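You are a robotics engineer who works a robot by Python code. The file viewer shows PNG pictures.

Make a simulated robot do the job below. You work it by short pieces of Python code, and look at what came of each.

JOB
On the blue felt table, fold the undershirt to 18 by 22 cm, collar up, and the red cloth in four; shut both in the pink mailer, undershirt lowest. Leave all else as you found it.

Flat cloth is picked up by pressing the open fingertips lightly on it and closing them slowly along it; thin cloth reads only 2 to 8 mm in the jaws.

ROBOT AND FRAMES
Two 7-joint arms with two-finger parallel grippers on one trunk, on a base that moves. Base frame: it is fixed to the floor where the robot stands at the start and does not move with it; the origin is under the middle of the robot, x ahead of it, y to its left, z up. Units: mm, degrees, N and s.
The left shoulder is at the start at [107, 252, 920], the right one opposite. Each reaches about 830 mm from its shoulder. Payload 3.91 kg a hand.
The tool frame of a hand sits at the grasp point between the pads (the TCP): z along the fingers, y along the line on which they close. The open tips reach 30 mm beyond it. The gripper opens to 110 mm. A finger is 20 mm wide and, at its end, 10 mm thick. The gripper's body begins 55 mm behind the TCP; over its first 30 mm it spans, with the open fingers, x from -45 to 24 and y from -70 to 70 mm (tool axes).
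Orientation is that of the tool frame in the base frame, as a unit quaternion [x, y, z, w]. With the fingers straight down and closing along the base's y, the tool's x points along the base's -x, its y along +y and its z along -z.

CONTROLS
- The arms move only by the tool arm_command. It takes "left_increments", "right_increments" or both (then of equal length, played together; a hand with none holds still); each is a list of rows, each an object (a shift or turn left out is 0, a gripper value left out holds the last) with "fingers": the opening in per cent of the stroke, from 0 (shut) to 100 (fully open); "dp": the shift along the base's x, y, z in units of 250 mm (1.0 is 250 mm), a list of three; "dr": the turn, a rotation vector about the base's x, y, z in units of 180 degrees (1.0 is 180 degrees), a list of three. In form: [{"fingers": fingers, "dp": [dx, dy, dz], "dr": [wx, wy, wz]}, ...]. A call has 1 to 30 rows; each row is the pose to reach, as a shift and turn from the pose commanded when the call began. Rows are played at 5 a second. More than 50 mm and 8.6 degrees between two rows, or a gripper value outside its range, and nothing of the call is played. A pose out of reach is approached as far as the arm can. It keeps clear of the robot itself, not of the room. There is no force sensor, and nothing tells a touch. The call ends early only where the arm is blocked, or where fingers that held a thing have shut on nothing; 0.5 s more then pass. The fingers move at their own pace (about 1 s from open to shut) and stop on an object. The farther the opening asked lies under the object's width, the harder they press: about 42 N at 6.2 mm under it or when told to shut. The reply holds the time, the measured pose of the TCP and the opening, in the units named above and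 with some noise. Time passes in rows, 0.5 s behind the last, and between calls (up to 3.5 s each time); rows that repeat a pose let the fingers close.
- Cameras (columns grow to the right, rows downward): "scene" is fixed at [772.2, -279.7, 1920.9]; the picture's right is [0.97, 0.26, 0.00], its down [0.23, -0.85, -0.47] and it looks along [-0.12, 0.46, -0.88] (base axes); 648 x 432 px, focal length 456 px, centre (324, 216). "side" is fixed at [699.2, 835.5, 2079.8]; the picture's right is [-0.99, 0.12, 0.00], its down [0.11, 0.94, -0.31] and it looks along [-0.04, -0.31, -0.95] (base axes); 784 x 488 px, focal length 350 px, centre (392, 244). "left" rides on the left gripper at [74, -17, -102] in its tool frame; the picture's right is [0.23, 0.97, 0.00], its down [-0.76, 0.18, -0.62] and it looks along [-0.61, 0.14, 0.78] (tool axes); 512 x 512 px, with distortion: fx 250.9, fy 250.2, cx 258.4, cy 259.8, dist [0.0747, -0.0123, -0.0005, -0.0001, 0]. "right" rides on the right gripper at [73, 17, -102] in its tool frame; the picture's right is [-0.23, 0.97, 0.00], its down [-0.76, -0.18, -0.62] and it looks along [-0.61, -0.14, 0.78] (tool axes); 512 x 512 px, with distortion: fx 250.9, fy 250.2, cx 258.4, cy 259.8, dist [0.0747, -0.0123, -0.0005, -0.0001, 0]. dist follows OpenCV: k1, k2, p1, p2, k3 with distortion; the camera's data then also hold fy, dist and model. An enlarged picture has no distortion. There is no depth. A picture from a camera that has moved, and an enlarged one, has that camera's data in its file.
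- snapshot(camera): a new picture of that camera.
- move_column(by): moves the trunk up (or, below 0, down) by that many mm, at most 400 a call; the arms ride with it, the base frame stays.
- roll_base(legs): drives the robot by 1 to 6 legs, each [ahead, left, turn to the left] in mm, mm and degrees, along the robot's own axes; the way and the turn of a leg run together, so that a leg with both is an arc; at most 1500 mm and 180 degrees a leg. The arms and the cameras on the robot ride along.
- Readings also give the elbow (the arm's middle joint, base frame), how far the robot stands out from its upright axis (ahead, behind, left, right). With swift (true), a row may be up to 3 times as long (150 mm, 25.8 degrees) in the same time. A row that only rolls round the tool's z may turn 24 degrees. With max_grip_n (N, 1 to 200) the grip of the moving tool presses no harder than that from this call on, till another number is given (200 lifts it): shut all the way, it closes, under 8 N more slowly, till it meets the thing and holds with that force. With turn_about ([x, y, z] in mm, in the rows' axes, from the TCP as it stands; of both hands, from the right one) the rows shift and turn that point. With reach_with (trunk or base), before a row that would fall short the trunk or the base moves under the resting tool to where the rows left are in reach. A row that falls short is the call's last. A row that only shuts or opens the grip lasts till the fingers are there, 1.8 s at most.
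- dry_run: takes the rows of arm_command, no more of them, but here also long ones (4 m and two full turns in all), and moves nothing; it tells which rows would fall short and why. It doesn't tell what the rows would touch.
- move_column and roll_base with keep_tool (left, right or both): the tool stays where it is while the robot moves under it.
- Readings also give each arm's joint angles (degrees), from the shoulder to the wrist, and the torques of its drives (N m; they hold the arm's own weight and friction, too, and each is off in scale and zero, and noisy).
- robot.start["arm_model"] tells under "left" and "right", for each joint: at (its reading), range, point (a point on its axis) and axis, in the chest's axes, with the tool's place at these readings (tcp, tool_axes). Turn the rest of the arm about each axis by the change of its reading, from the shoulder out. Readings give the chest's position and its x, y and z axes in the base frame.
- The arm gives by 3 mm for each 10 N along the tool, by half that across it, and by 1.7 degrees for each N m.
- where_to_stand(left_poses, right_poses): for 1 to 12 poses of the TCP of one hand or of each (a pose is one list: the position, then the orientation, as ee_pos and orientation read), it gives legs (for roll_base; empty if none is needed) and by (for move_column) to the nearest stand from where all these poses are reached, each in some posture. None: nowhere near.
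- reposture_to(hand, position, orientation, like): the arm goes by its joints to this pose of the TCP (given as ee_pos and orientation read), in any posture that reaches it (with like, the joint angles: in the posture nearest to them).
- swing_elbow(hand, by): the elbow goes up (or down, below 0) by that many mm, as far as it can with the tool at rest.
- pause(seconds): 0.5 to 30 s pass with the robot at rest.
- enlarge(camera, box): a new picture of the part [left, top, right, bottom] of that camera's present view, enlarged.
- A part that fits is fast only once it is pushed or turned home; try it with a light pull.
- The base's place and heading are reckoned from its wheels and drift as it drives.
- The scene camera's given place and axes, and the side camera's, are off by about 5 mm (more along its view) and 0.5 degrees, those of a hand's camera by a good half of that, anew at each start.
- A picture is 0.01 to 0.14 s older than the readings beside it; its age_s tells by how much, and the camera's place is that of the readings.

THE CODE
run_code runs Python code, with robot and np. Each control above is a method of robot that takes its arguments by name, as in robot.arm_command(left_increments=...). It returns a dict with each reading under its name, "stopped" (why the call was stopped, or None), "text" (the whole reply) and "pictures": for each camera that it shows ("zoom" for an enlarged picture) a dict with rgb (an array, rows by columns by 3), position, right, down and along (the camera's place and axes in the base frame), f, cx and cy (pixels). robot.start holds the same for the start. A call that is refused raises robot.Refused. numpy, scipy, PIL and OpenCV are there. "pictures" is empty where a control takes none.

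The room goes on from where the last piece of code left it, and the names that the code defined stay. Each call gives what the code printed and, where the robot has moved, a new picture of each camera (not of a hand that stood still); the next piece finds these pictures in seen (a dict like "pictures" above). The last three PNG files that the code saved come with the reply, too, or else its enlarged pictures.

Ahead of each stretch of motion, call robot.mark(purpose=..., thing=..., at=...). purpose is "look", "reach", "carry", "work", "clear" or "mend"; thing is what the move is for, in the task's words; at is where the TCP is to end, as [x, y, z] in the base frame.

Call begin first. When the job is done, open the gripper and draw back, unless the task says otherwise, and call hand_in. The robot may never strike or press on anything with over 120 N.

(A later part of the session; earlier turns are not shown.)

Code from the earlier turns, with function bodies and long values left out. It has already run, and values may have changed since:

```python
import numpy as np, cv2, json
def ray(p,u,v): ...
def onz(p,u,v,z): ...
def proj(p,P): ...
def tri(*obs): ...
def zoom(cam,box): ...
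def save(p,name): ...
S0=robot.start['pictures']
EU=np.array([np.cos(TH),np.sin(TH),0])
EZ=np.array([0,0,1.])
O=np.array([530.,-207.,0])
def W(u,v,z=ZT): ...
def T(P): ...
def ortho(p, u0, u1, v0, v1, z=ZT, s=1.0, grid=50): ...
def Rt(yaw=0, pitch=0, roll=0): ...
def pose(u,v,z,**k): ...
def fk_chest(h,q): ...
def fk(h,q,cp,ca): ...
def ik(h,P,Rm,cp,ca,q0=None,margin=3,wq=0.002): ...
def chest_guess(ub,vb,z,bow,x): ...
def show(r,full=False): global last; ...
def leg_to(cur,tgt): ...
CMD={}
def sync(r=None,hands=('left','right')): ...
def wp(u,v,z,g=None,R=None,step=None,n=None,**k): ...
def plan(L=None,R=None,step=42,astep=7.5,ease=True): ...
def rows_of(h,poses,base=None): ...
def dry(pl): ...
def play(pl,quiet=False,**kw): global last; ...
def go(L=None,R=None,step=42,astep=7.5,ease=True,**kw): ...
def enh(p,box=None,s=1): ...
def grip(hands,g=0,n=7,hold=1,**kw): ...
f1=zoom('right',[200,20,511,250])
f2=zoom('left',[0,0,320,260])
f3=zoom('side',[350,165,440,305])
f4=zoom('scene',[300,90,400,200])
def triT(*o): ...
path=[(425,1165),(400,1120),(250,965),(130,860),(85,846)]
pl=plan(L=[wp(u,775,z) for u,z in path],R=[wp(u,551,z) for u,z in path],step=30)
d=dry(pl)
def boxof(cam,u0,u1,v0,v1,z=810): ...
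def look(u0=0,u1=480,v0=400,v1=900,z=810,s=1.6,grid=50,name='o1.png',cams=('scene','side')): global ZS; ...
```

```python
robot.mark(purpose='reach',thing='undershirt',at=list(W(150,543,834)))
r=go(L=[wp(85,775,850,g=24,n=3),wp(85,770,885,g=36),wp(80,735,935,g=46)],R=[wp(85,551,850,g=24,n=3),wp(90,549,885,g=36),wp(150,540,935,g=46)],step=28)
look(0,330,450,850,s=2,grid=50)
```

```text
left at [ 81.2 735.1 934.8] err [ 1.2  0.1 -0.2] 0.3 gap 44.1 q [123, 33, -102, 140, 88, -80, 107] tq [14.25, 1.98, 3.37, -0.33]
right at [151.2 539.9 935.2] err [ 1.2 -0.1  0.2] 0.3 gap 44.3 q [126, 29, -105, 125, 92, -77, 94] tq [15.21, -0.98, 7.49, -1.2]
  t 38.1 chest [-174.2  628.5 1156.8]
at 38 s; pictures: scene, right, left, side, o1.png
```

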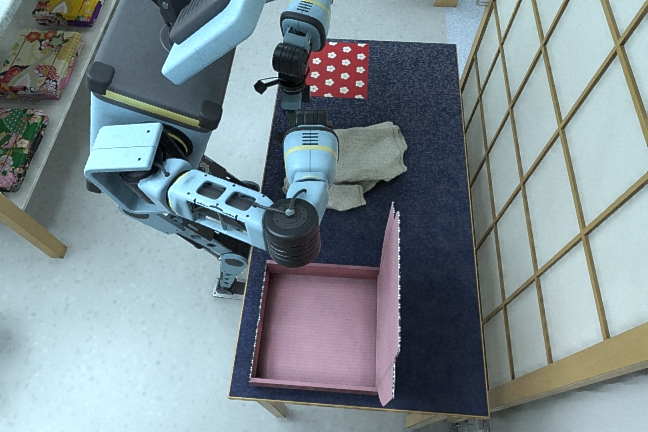

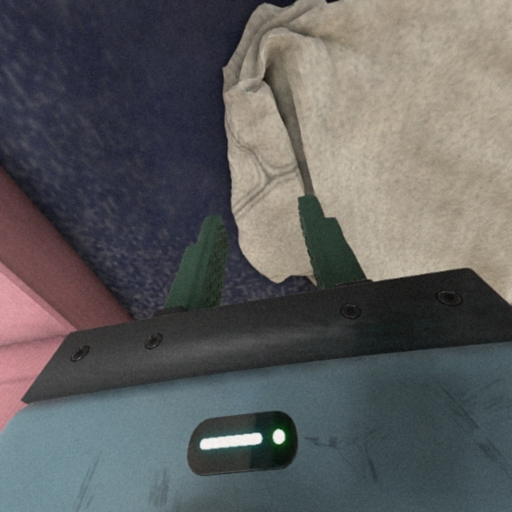

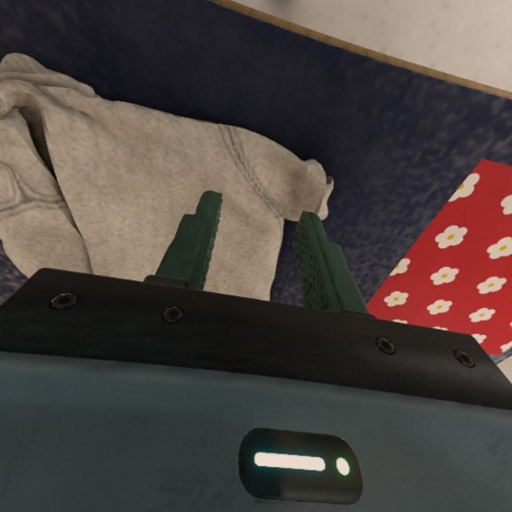

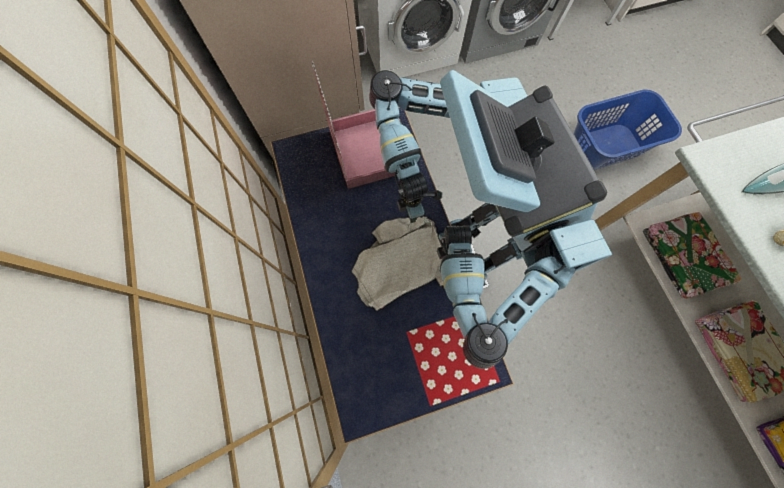

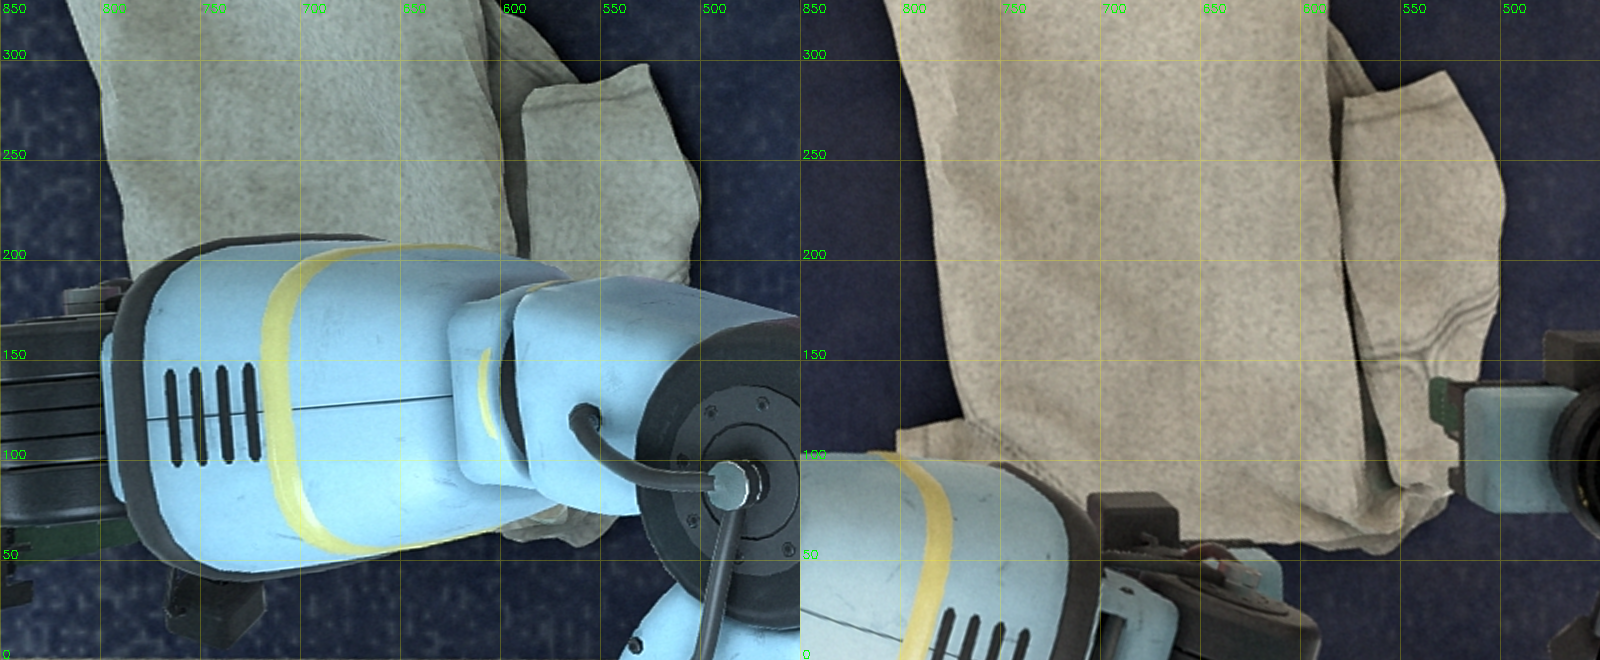

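```python
H5={k:seen[k] for k in seen}
g1=zoom('left',[0,20,345,300]); g2=zoom('right',[190,0,400,290])
save(np.hstack([ortho(g1,20,220,540,830,z=812,s=3,grid=20),ortho(g2,20,220,480,660,z=812,s=3,grid=20)]),'o1.png')
save(np.hstack([g1['rgb'],g2['rgb']]),'c1.png')
```

```text
at 38 s; pictures: o1.png, c1.png
```

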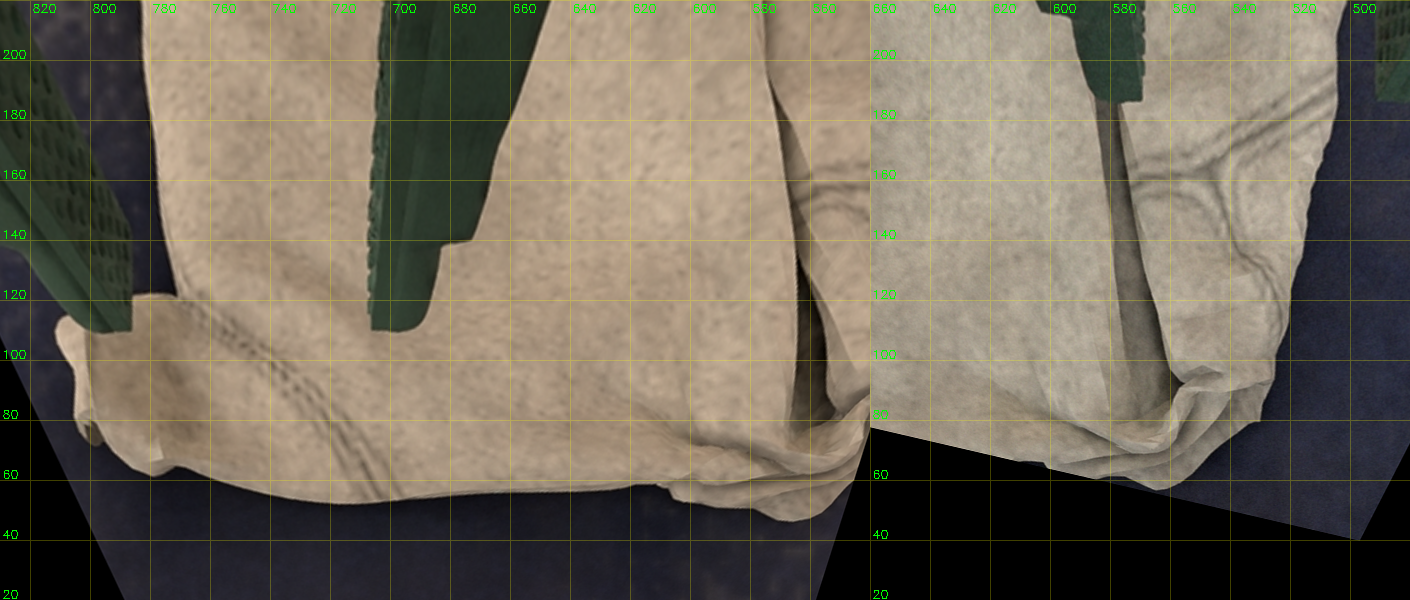

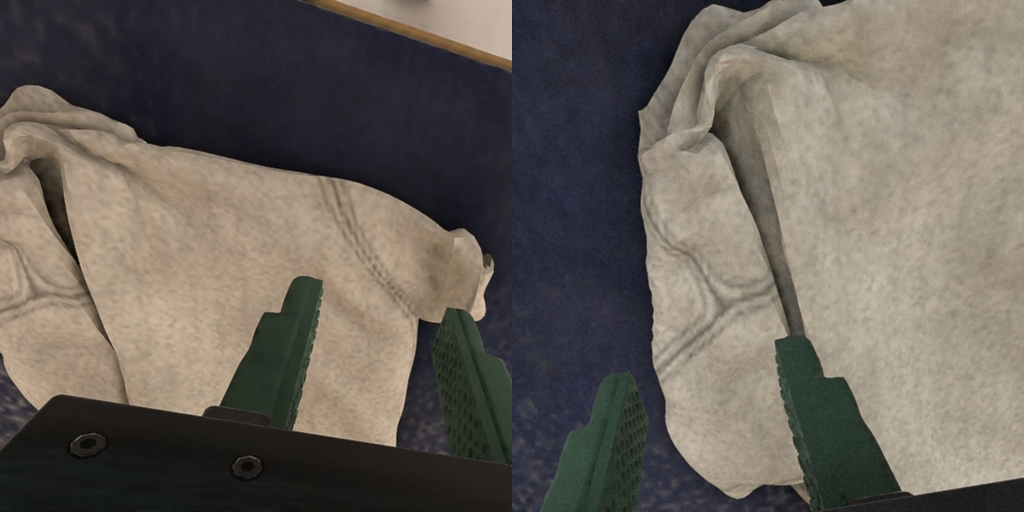

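```python
pl=plan(L=[wp(65,703,870,g=42,yaw=-90),wp(65,703,846),wp(65,703,834.5,step=7)],R=[wp(155,542,875,g=40,yaw=15),wp(155,542,850),wp(155,542,837.5,step=7)],step=25)
d=dry(pl)
if 'every row' in d['text']:
    r=play(pl)
```

```text
dry 16 rows: every row is in reach
left at [ 65.6 703.1 835.6] err [0.6 0.1 1.1] 0.3 gap 41.2 q [115, 21, -116, 134, 70, -72, 26] tq [13.98, 0.74, 2.31, 1.61]
right at [156.1 541.9 837.3] err [ 1.1 -0.1 -0.2] 0.2 gap 41.4 q [116, 26, -113, 119, 78, -70, 80] tq [15.02, -0.82, 7.59, -0.07]
  t 42.1 chest [-174.5  628.6 1157.1]
at 42 s; pictures: scene, right, left, side
```

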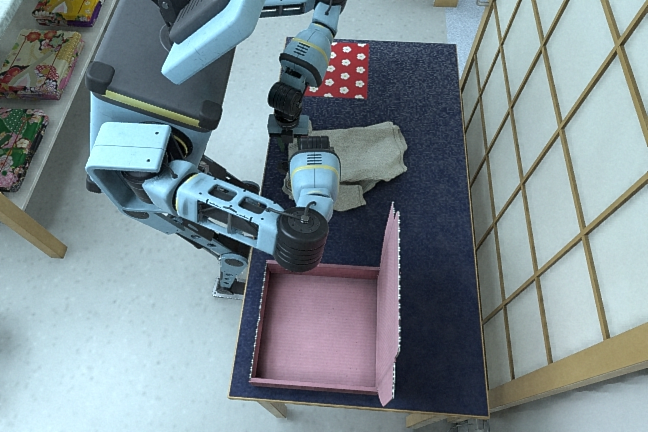

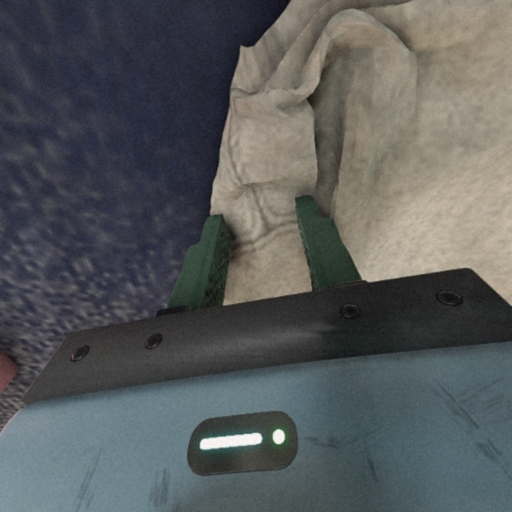

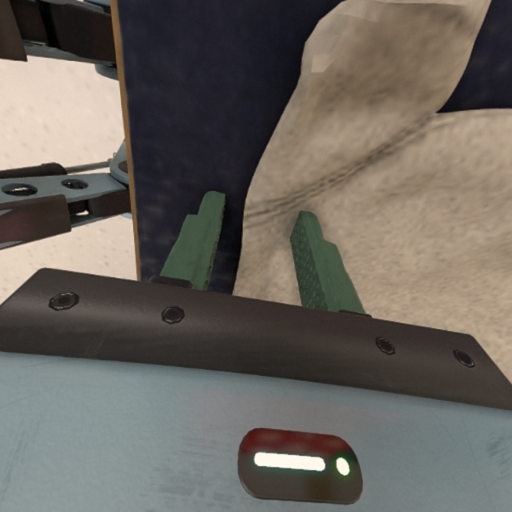

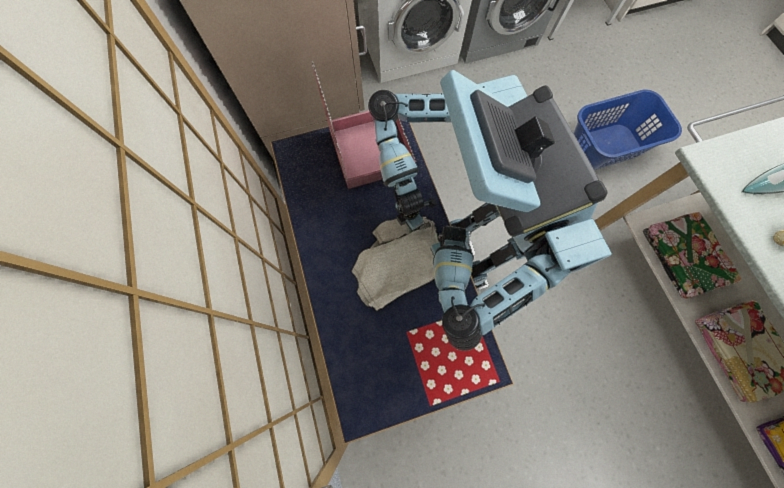

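```python
robot.mark(purpose='work',thing='undershirt',at=list(W(65,703,834.5)))
def pinch(hands,dz={},n=6,**kw):
    pl={}
    for h in hands:
        c=CMD[h]; gs=np.linspace(c['g'],0,n+1)[1:].tolist()+[0]
        pl[h]=[dict(p=c['p']+EZ*dz.get(h,0),R=c['R'],g=x) for x in gs]
    return play(pl,**kw)
r=pinch(['left','right'],dz={'right':-1.8},n=4)
```

```text
left at [ 65.6 703.1 834.4] err [ 0.6  0.1 -0.1] 0.2 gap 2.7 q [115, 21, -116, 134, 70, -72, 26] tq [14.9, 1.53, 2.84, 1.57]
right at [156.  542.3 836.1] err [1.  0.3 0.4] 0.2 gap 3.1 q [116, 26, -113, 119, 78, -70, 80] tq [14.57, -0.8, 6.78, 0.16]
  t 53.5 chest [-174.3  628.5 1157.1]
at 54 s; pictures: scene, right, left, side
```

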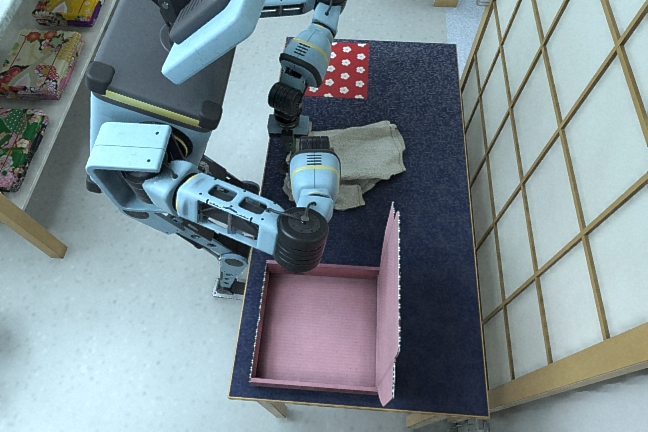

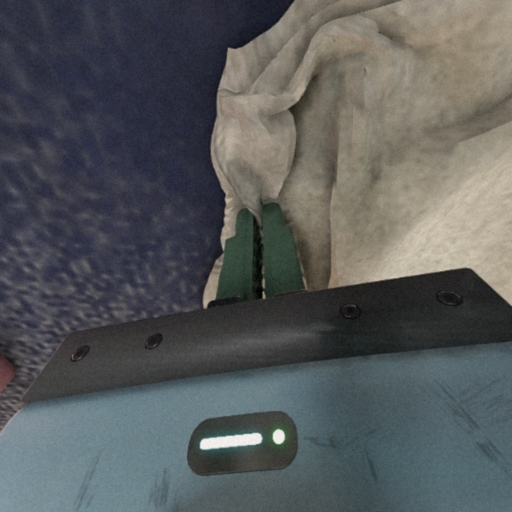

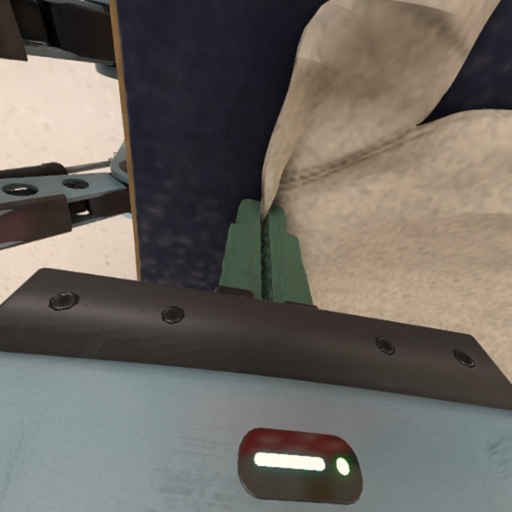

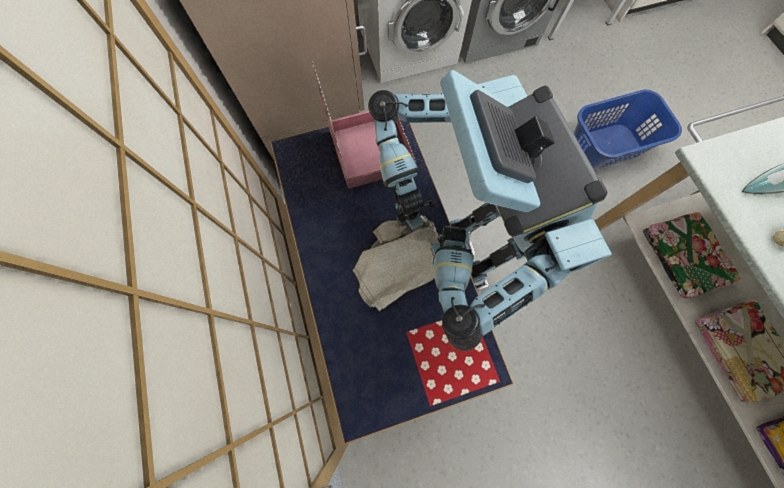

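```python
pl=plan(L=[wp(85,708,900),wp(170,730,1050),wp(300,740,1180)],R=[wp(155,540,900,yaw=5),wp(190,532,1050,yaw=-30),wp(300,532,1180,yaw=-60)],step=32)
d=dry(pl)
if 'every row' in d['text']:
    robot.mark(purpose='work',thing='undershirt',at=list(W(300,740,1180)))
    r=play(pl)
```

```text
dry 15 rows: every row is in reach
left at [ 300.6  739.6 1179.8] err [ 0.6 -0.4 -0.2] 0.3 gap 2.7 q [143, 24, -93, 81, 114, -102, -30] tq [19.52, 1.9, 4.07, -2.23]
right at [ 300.9  531.9 1179.7] err [ 0.9 -0.1 -0.3] 0.3 gap 3.1 q [145, 20, -97, 79, 117, -99, 119] tq [17.27, -0.64, 7.05, -4.33]
  t 57.1 chest [-174.7  628.3 1158.3]
at 57 s; pictures: scene, right, left, side
```

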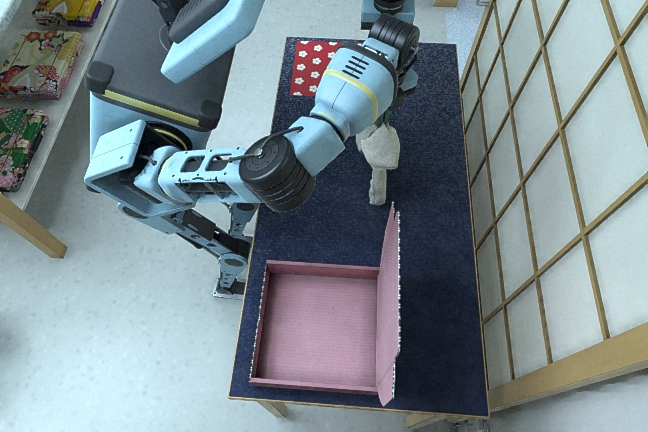

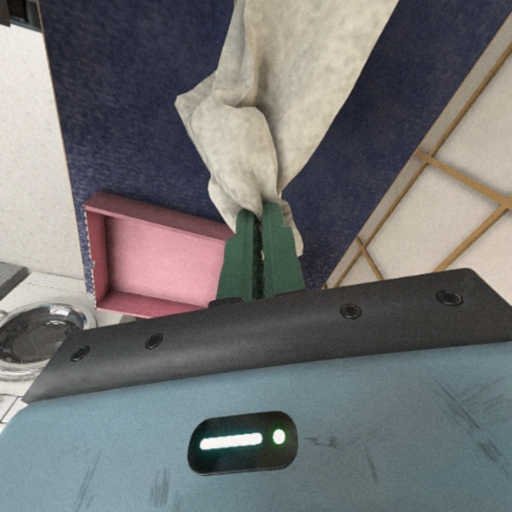

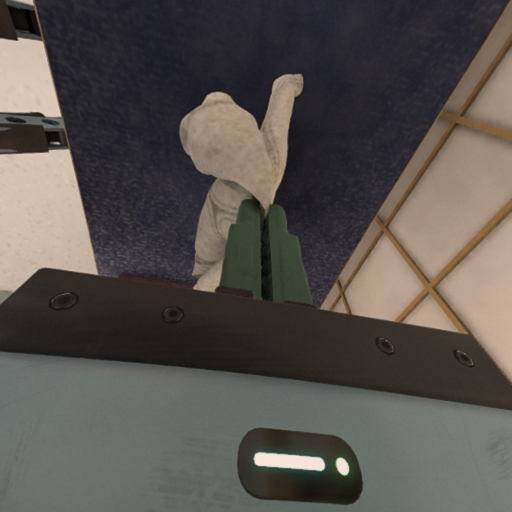

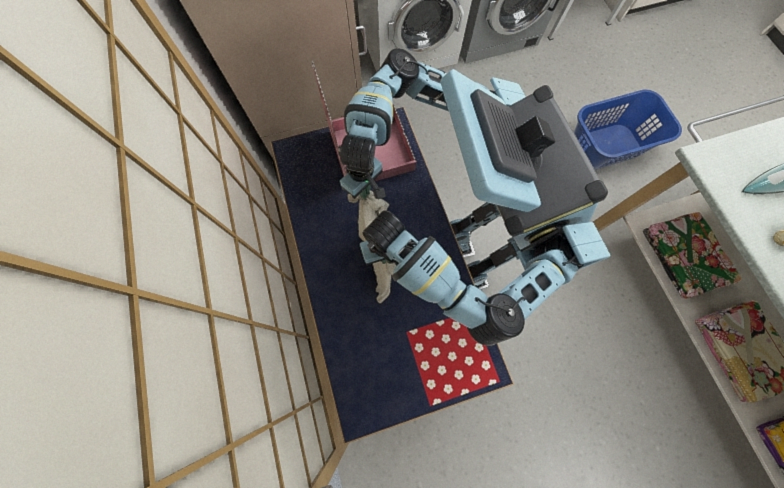

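```python
f1=zoom('right',[120,0,410,270]); f2=zoom('left',[130,55,360,300]); f3=zoom('side',[330,175,420,315]); f4=zoom('scene',[335,100,425,215])
save(np.hstack([f1['rgb'],f2['rgb']]),'c1.png'); save(f3,'c2.png'); save(f4,'c3.png')
```

```text
at 60 s; pictures: c1.png, c2.png, c3.png
```

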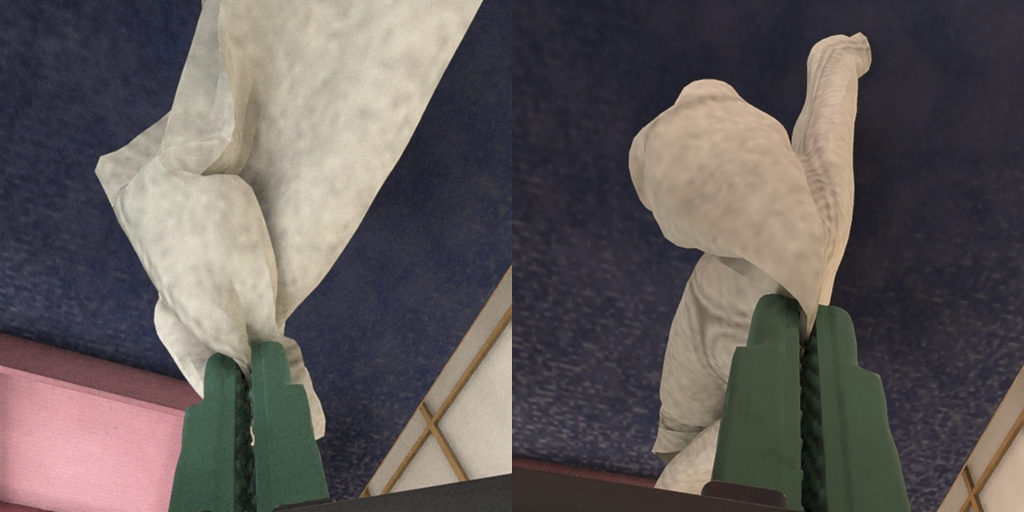

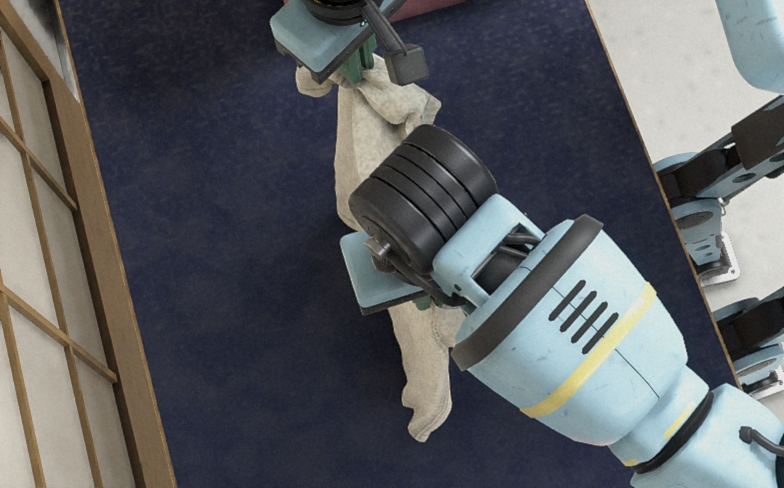

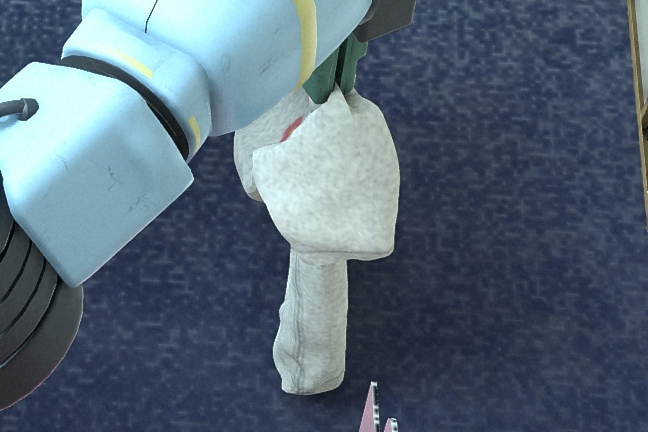

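```python
print('L hem',triT((f3,420,440),(f2,345,38)))
o,d=ray(f4,310,392); s=(295-(o-O)@EU)/(d@EU); print('R hem at z 830/850',T(onz(f4,310,392,830)),T(onz(f4,310,392,850)))
print('collar tip',triT((f3,441,103),(f1,98,160)), triT((f4,252,150),(f1,98,160)))
print('R cuff',triT((f3,300,90),(f4,394,256)),triT((f1,325,437),(f4,394,256)))
```

```text
L hem (array([330.8, 796.9, 827.2]), [3.5, 3.5])
R hem at z 830/850 [324.6 516.1 830. ] [322.8 504.5 850. ]
collar tip (array([ 240.8,  574. , 1127.2]), [2.5, 2.5]) (array([ 246.9,  559. , 1064.8]), [18.4, 18.4])
R cuff (array([ 351.4,  487.3, 1051.7]), [2.6, 2.6]) (array([ 357.5,  469.4, 1081.6]), [8.2, 8.2])
at 60 s; pictures: none, as the robot has not moved
```

```python
path=[(445,1172),(425,1135),(270,975),(135,862),(88,843)]
pl=plan(L=[wp(u,742,z) for u,z in path],R=[wp(u,521,z,yaw=y) for (u,z),y in zip(path,(-75,-75,-70,-60,-55))],step=28)
d=dry(pl)
if 'every row' in d['text']:
    robot.mark(purpose='work',thing='undershirt',at=list(W(88,742,843)))
    r=play(pl); look()
```

```text
dry 24 rows: left hand would fall short: row 6 (row 6: the arm is stretched; short by 4.0 mm and 0.0 degrees; another posture of the arm reaches the last pose; with reach_with the robot looks for a place from which the rows are in reach)
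right hand would fall short: row 6 (row 6: the arm is stretched; short by 11.0 mm and 1.0 degrees; another posture of the arm reaches the last pose; with reach_with the robot looks for a place from which the rows are in reach)
at 60 s; pictures: scene, side
```

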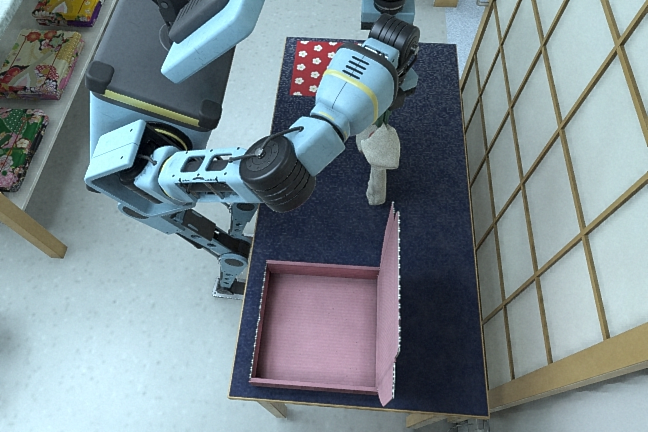

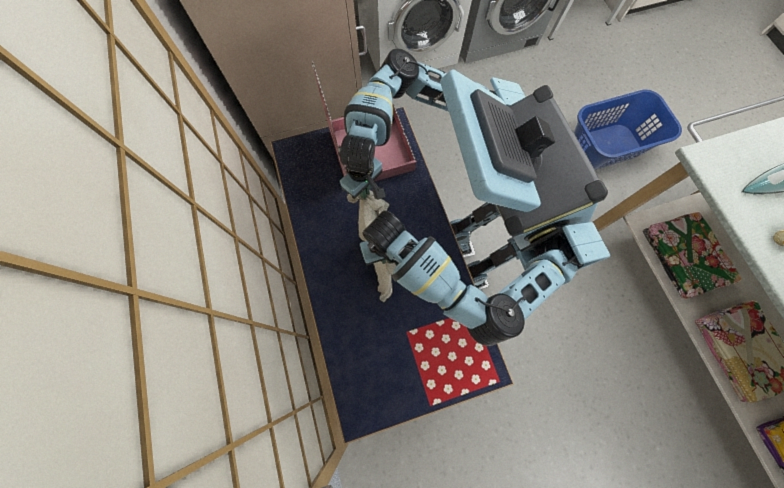

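```python
path=[(440,1172,20),(420,1135,20),(262,975,20),(130,862,8),(88,843,0)]
pl=plan(L=[wp(u,742,z,yaw=-90,pitch=p) for u,z,p in path],R=[wp(u,521,z,yaw=y,pitch=p) for (u,z,p),y in zip(path,(-75,-75,-70,-60,-55))],step=28)
d=dry(pl)
if 'every row' in d['text']:
    robot.mark(purpose='work',thing='undershirt',at=list(W(88,742,843)))
    r=play(pl); look()
```

```text
dry 24 rows: every row is in reach
left at [ 88.7 741.9 842.5] err [ 0.7 -0.1 -0.5] 0.2 gap 2.7 q [116, 31, -116, 135, 72, -72, 17] tq [14.07, 1.06, 3.47, 1.26]
right at [ 88.8 520.8 842.7] err [ 0.8 -0.2 -0.3] 0.3 gap 3.1 q [120, 28, -119, 133, 74, -68, 163] tq [12.88, -0.58, 6.02, 1.17]
  t 64.9 chest [-174.1  628.5 1156.2]
at 65 s; pictures: scene, right, left, side, o1.png
```

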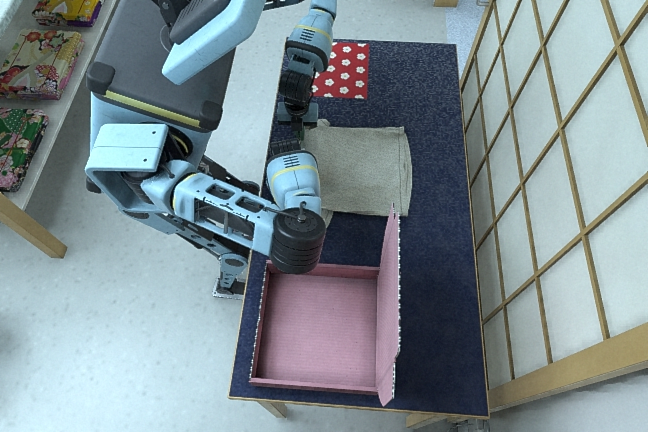

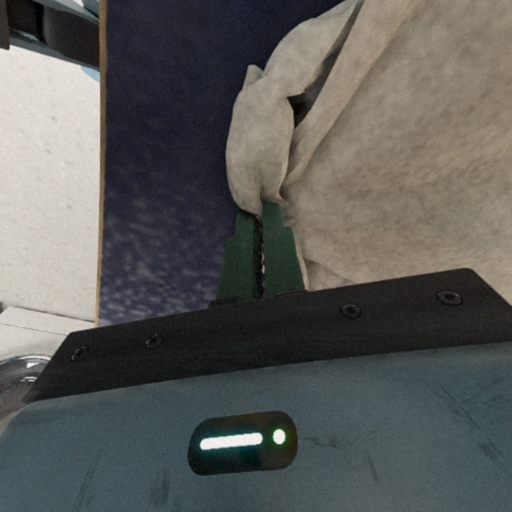

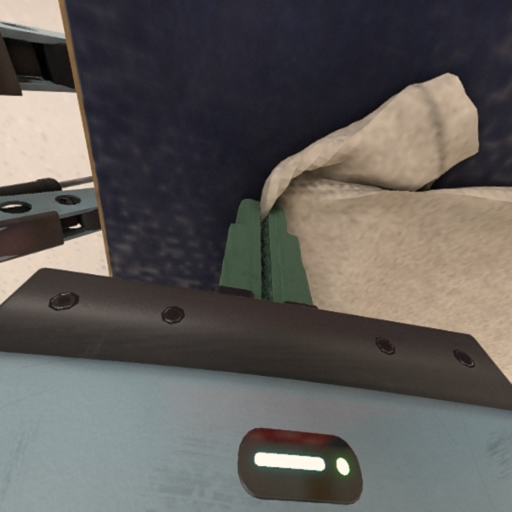

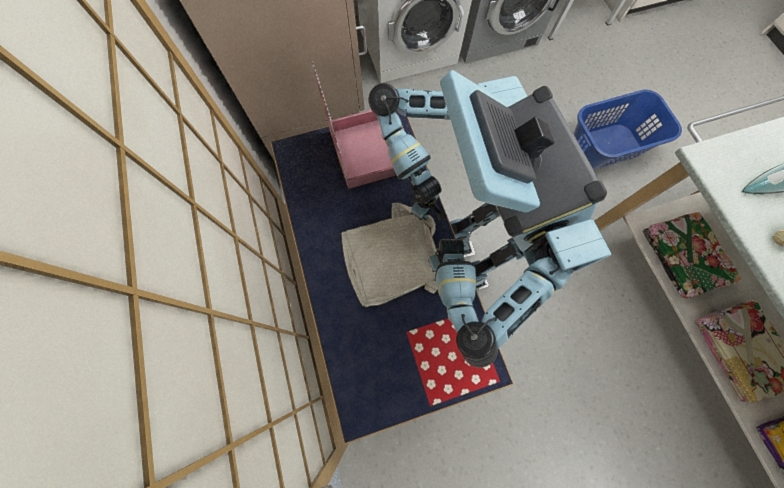

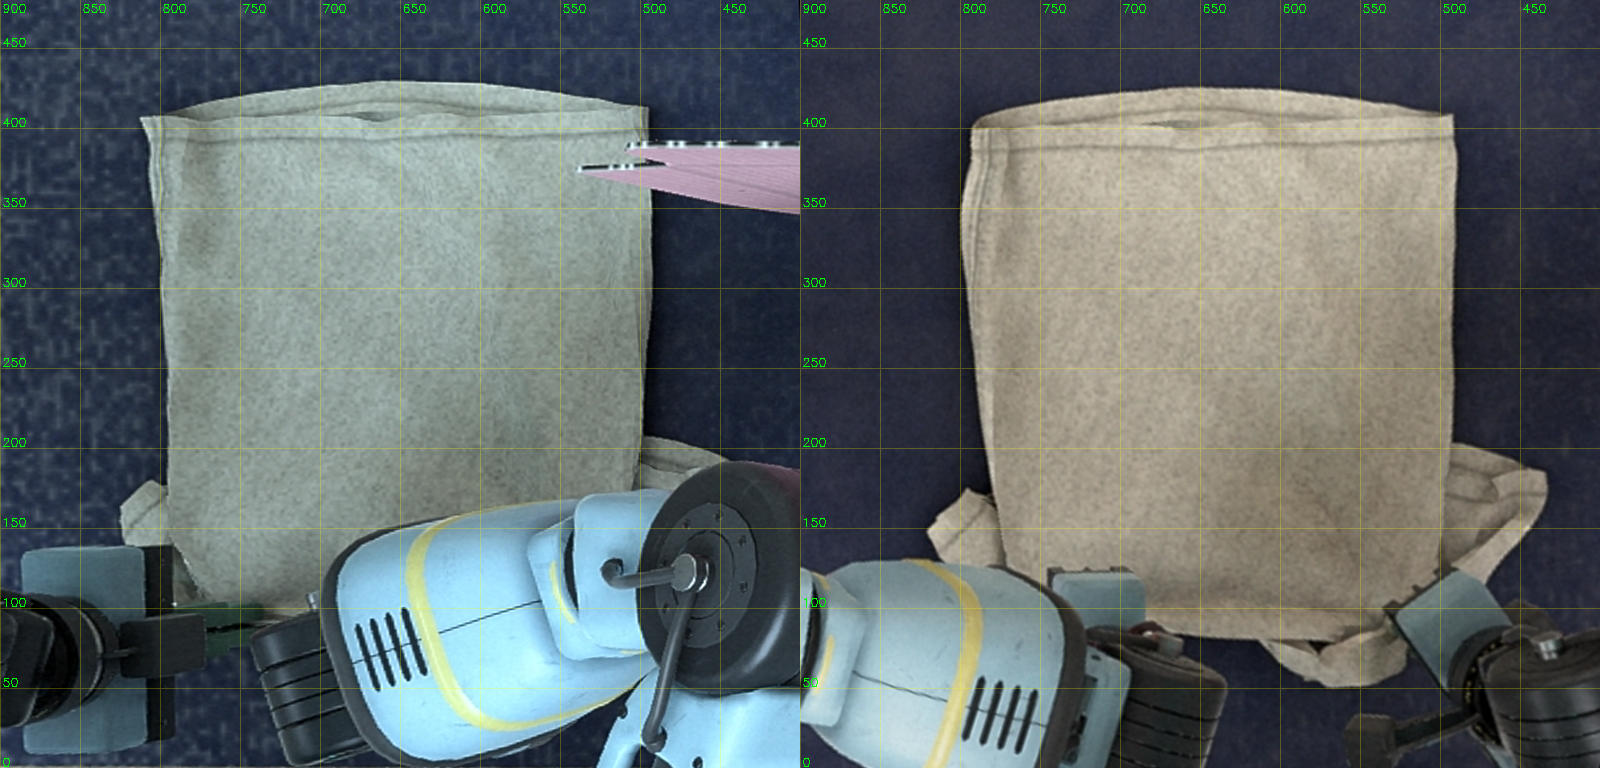

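```python
pl=plan(L=[wp(88,742,846,g=22,n=3),wp(88,748,885,g=34),wp(130,825,960,g=46,yaw=-35)],R=[wp(88,521,846,g=22,n=3),wp(88,516,885,g=34),wp(140,455,960,g=46,yaw=0)],step=28)
d=dry(pl)
if 'every row' in d['text']:
    robot.mark(purpose='reach',thing='undershirt',at=list(W(130,825,960)))
    r=play(pl); look()
```

```text
dry 13 rows: every row is in reach
left at [130.7 825.  959.1] err [ 0.7  0.  -0.9] 0.3 gap 46.6 q [129, 52, -106, 137, 92, -80, 49] tq [13.81, -0.15, 3.52, -0.76]
right at [140.8 455.3 959.8] err [ 0.8  0.3 -0.2] 0.4 gap 46.4 q [134, 45, -111, 133, 95, -75, 85] tq [13.18, -2.41, 6.93, -1.6]
  t 68.1 chest [-174.9  628.4 1160.1]
at 68 s; pictures: scene, right, left, side, o1.png
```

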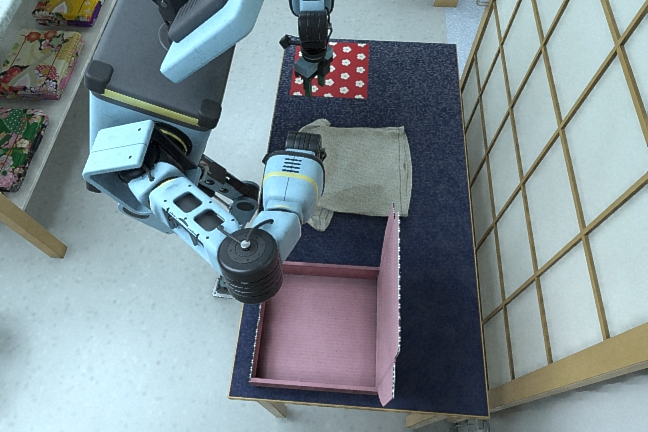

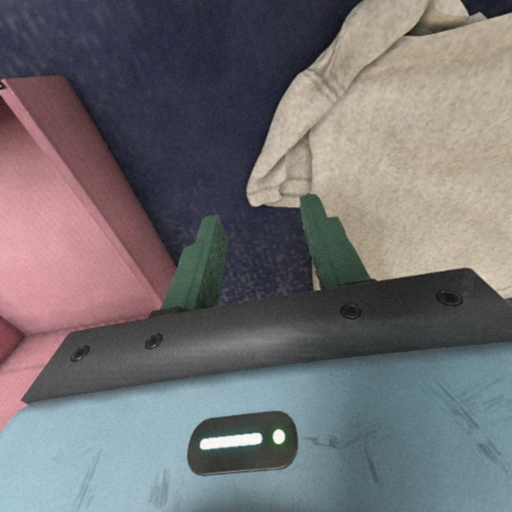

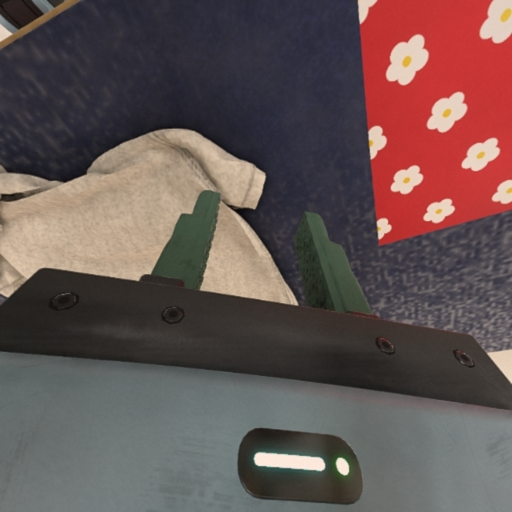

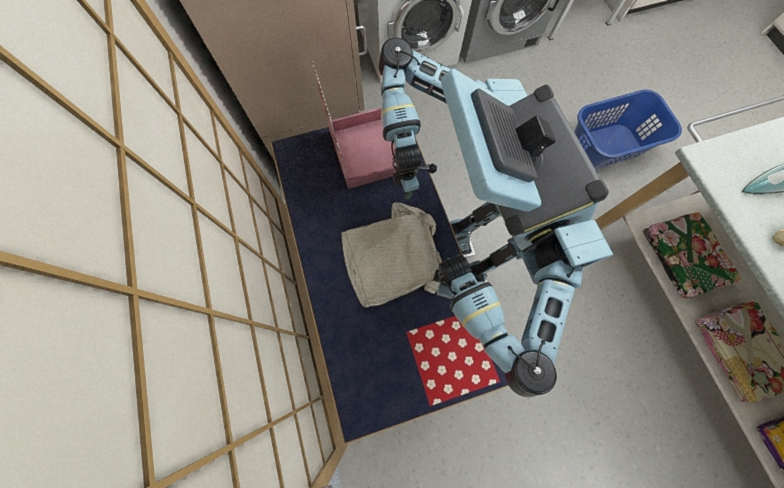

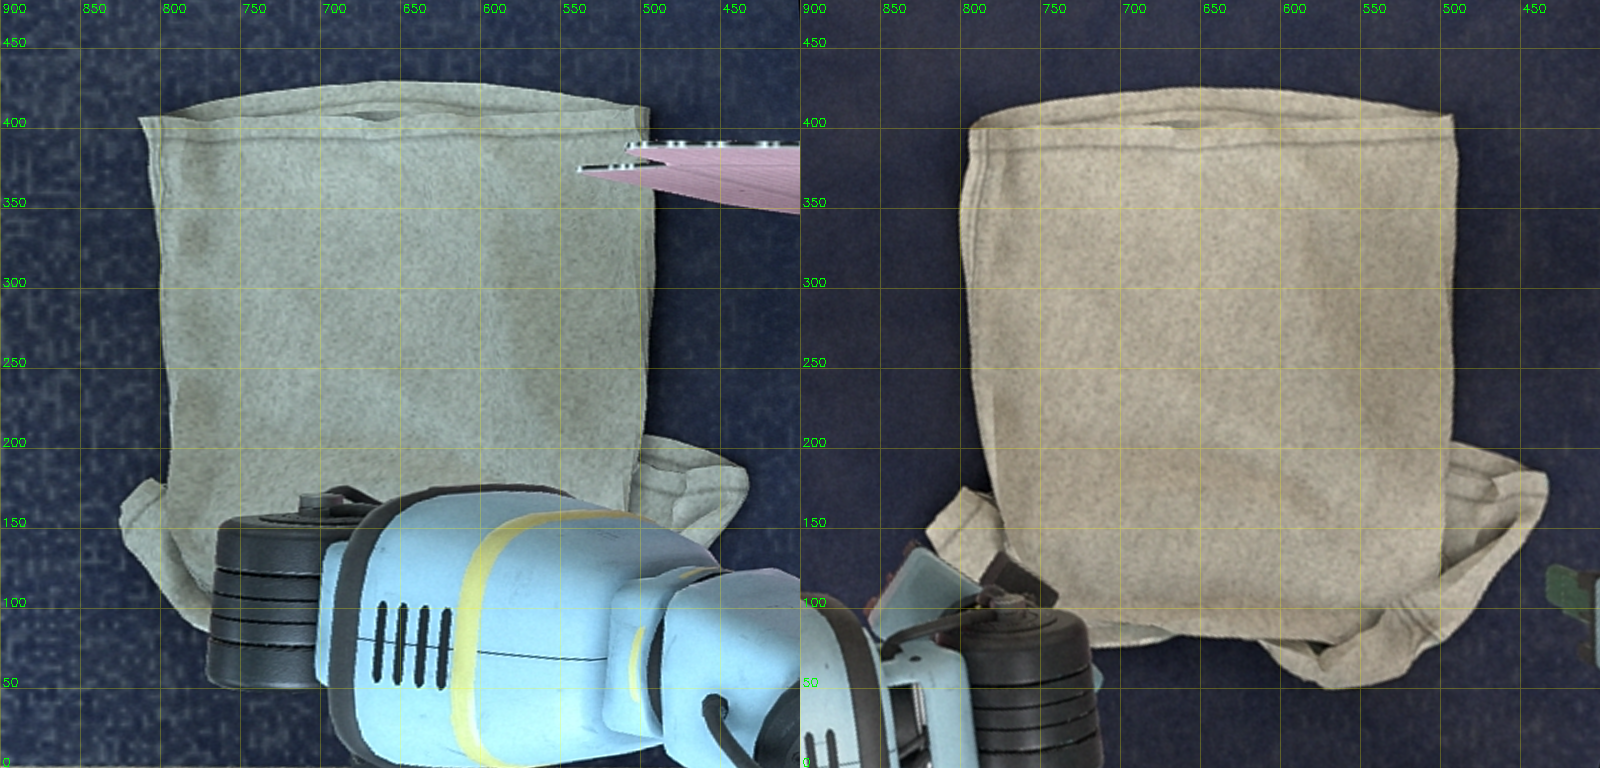

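```python
g1=zoom('left',[0,90,300,310]); g2=zoom('right',[235,0,511,260])
save(np.hstack([ortho(g1,20,240,560,850,z=812,s=2.6,grid=20),ortho(g2,20,240,410,700,z=812,s=2.6,grid=20)]),'o1.png')
save(np.hstack([g1['rgb'],g2['rgb']]),'c1.png')
g3=zoom('side',boxof('side',30,220,420,720)); save(g3,'c2.png')
```

```text
at 68 s; pictures: o1.png, c1.png, c2.png
```

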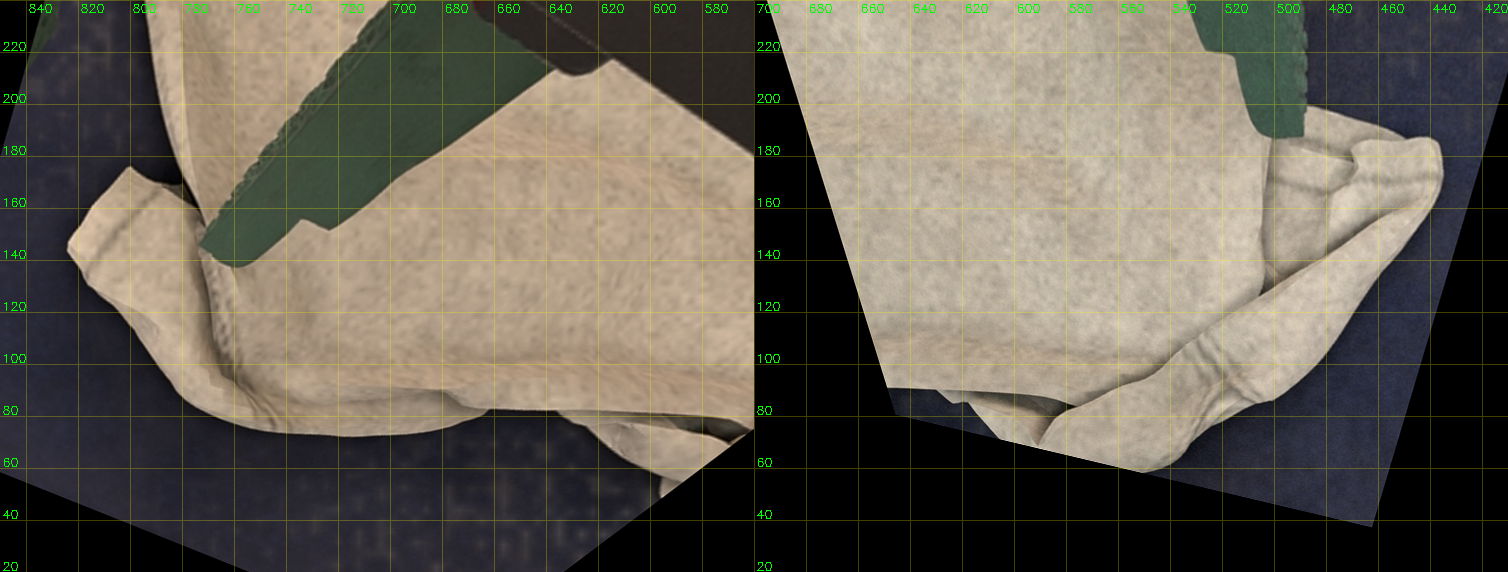

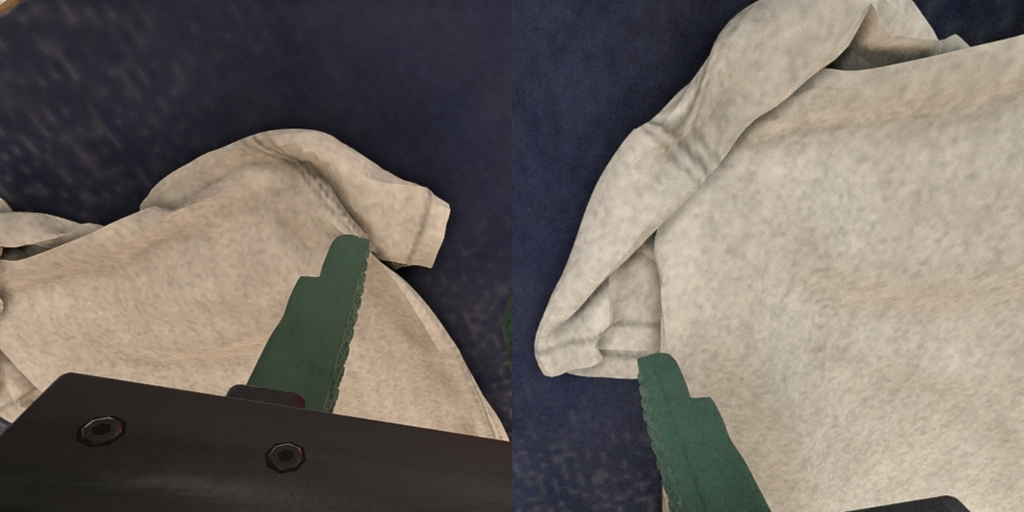

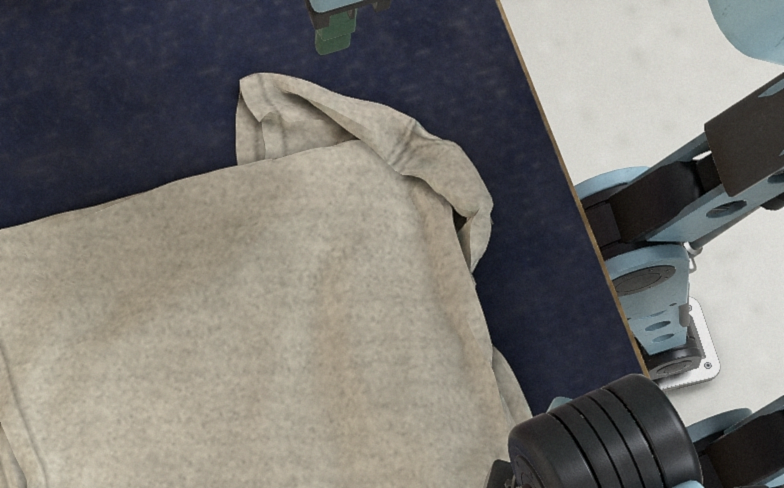

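```python
pl=plan(L=[wp(153,806,880,g=40,yaw=-40),wp(153,806,846),wp(153,806,834,step=7)],R=[wp(173,452,880,g=44,yaw=60),wp(173,452,846),wp(173,452,834,step=7)],step=28)
d=dry(pl)
if 'every row' in d['text']:
    robot.mark(purpose='reach',thing='undershirt',at=list(W(153,806,834)))
    r=play(pl)
```

```text
dry 12 rows: every row is in reach
left at [154.3 806.1 836.7] err [1.3 0.1 2.7] 0.2 gap 40.5 q [116, 44, -115, 126, 75, -70, 46] tq [13.19, 1.27, 1.99, 0.43]
right at [173.4 452.1 834.4] err [0.4 0.1 0.4] 0.3 gap 43.5 q [121, 40, -121, 122, 78, -65, 24] tq [14.01, -0.95, 6.44, 0.23]
  t 70.8 chest [-175.3  628.4 1158.1]
at 71 s; pictures: scene, right, left, side
```

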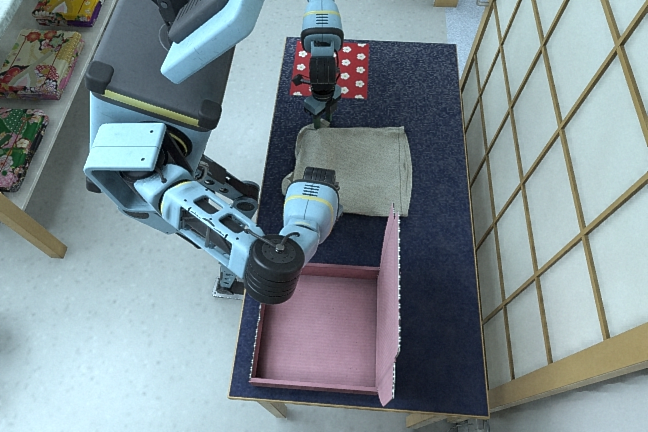

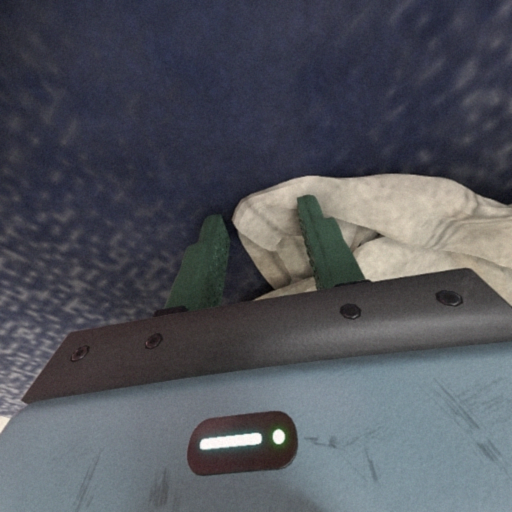

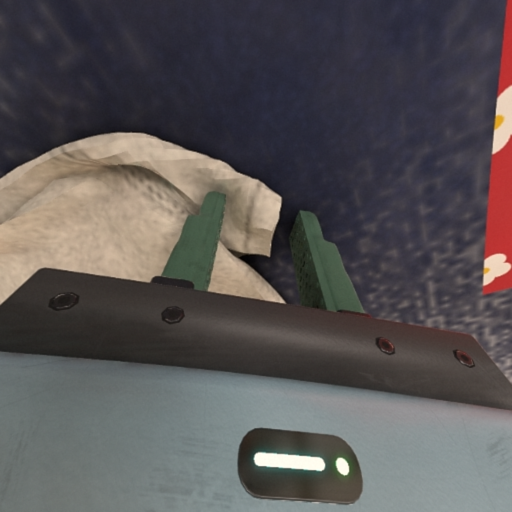

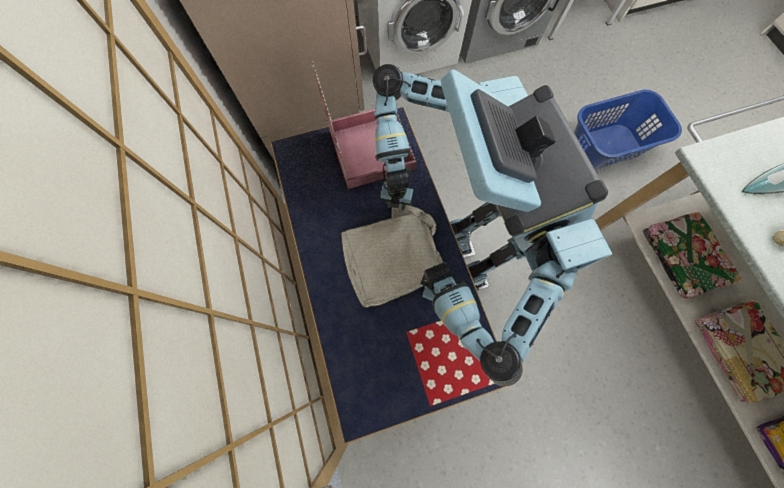

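```python
robot.mark(purpose='work',thing='undershirt',at=list(W(145,662,858)))
r=pinch(['left','right'],dz={'right':-0.8},n=4)
if min(r['left_finger_gap'],r['right_finger_gap'])>1.5:
    pl=plan(L=[wp(145,808,875,yaw=-35),wp(138,770,915,yaw=-15),wp(140,705,905,yaw=12,roll=8),wp(145,662,858,yaw=30,roll=15)],
            R=[wp(165,446,860,yaw=50),wp(155,448,885,yaw=40),wp(150,465,900,yaw=30),wp(150,465,900,yaw=30)],step=20)
    d=dry(pl)
    if 'every row' in d['text']:
        r=play(pl); look()
```

```text
left at [153.8 805.  836. ] err [ 0.8 -1.   2. ] 0.4 gap 3.6 q [116, 44, -115, 127, 75, -70, 46] tq [13.27, 1.99, 1.53, -0.65]
right at [173.7 451.7 834.3] err [ 0.7 -0.3  1.1] 0.1 gap 2.9 q [121, 40, -120, 122, 78, -65, 23] tq [12.96, -1.11, 5.64, 0.0]
  t 77.8 chest [-175.4  628.1 1157.9]
dry 13 rows: every row is in reach
left at [146.2 662.7 858.2] err [1.2 0.7 0.2] 0.2 gap 3.4 q [116, 9, -110, 110, 87, -86, 132] tq [16.36, 1.46, 4.92, 0.32]
right at [150.7 464.7 899.6] err [ 0.7 -0.3 -0.4] 0.3 gap 2.7 q [127, 41, -115, 130, 86, -71, 57] tq [13.46, -0.95, 6.97, -0.7]
  t 80.9 chest [-174.3  628.5 1156.5]
at 81 s; pictures: scene, right, left, side, o1.png
```

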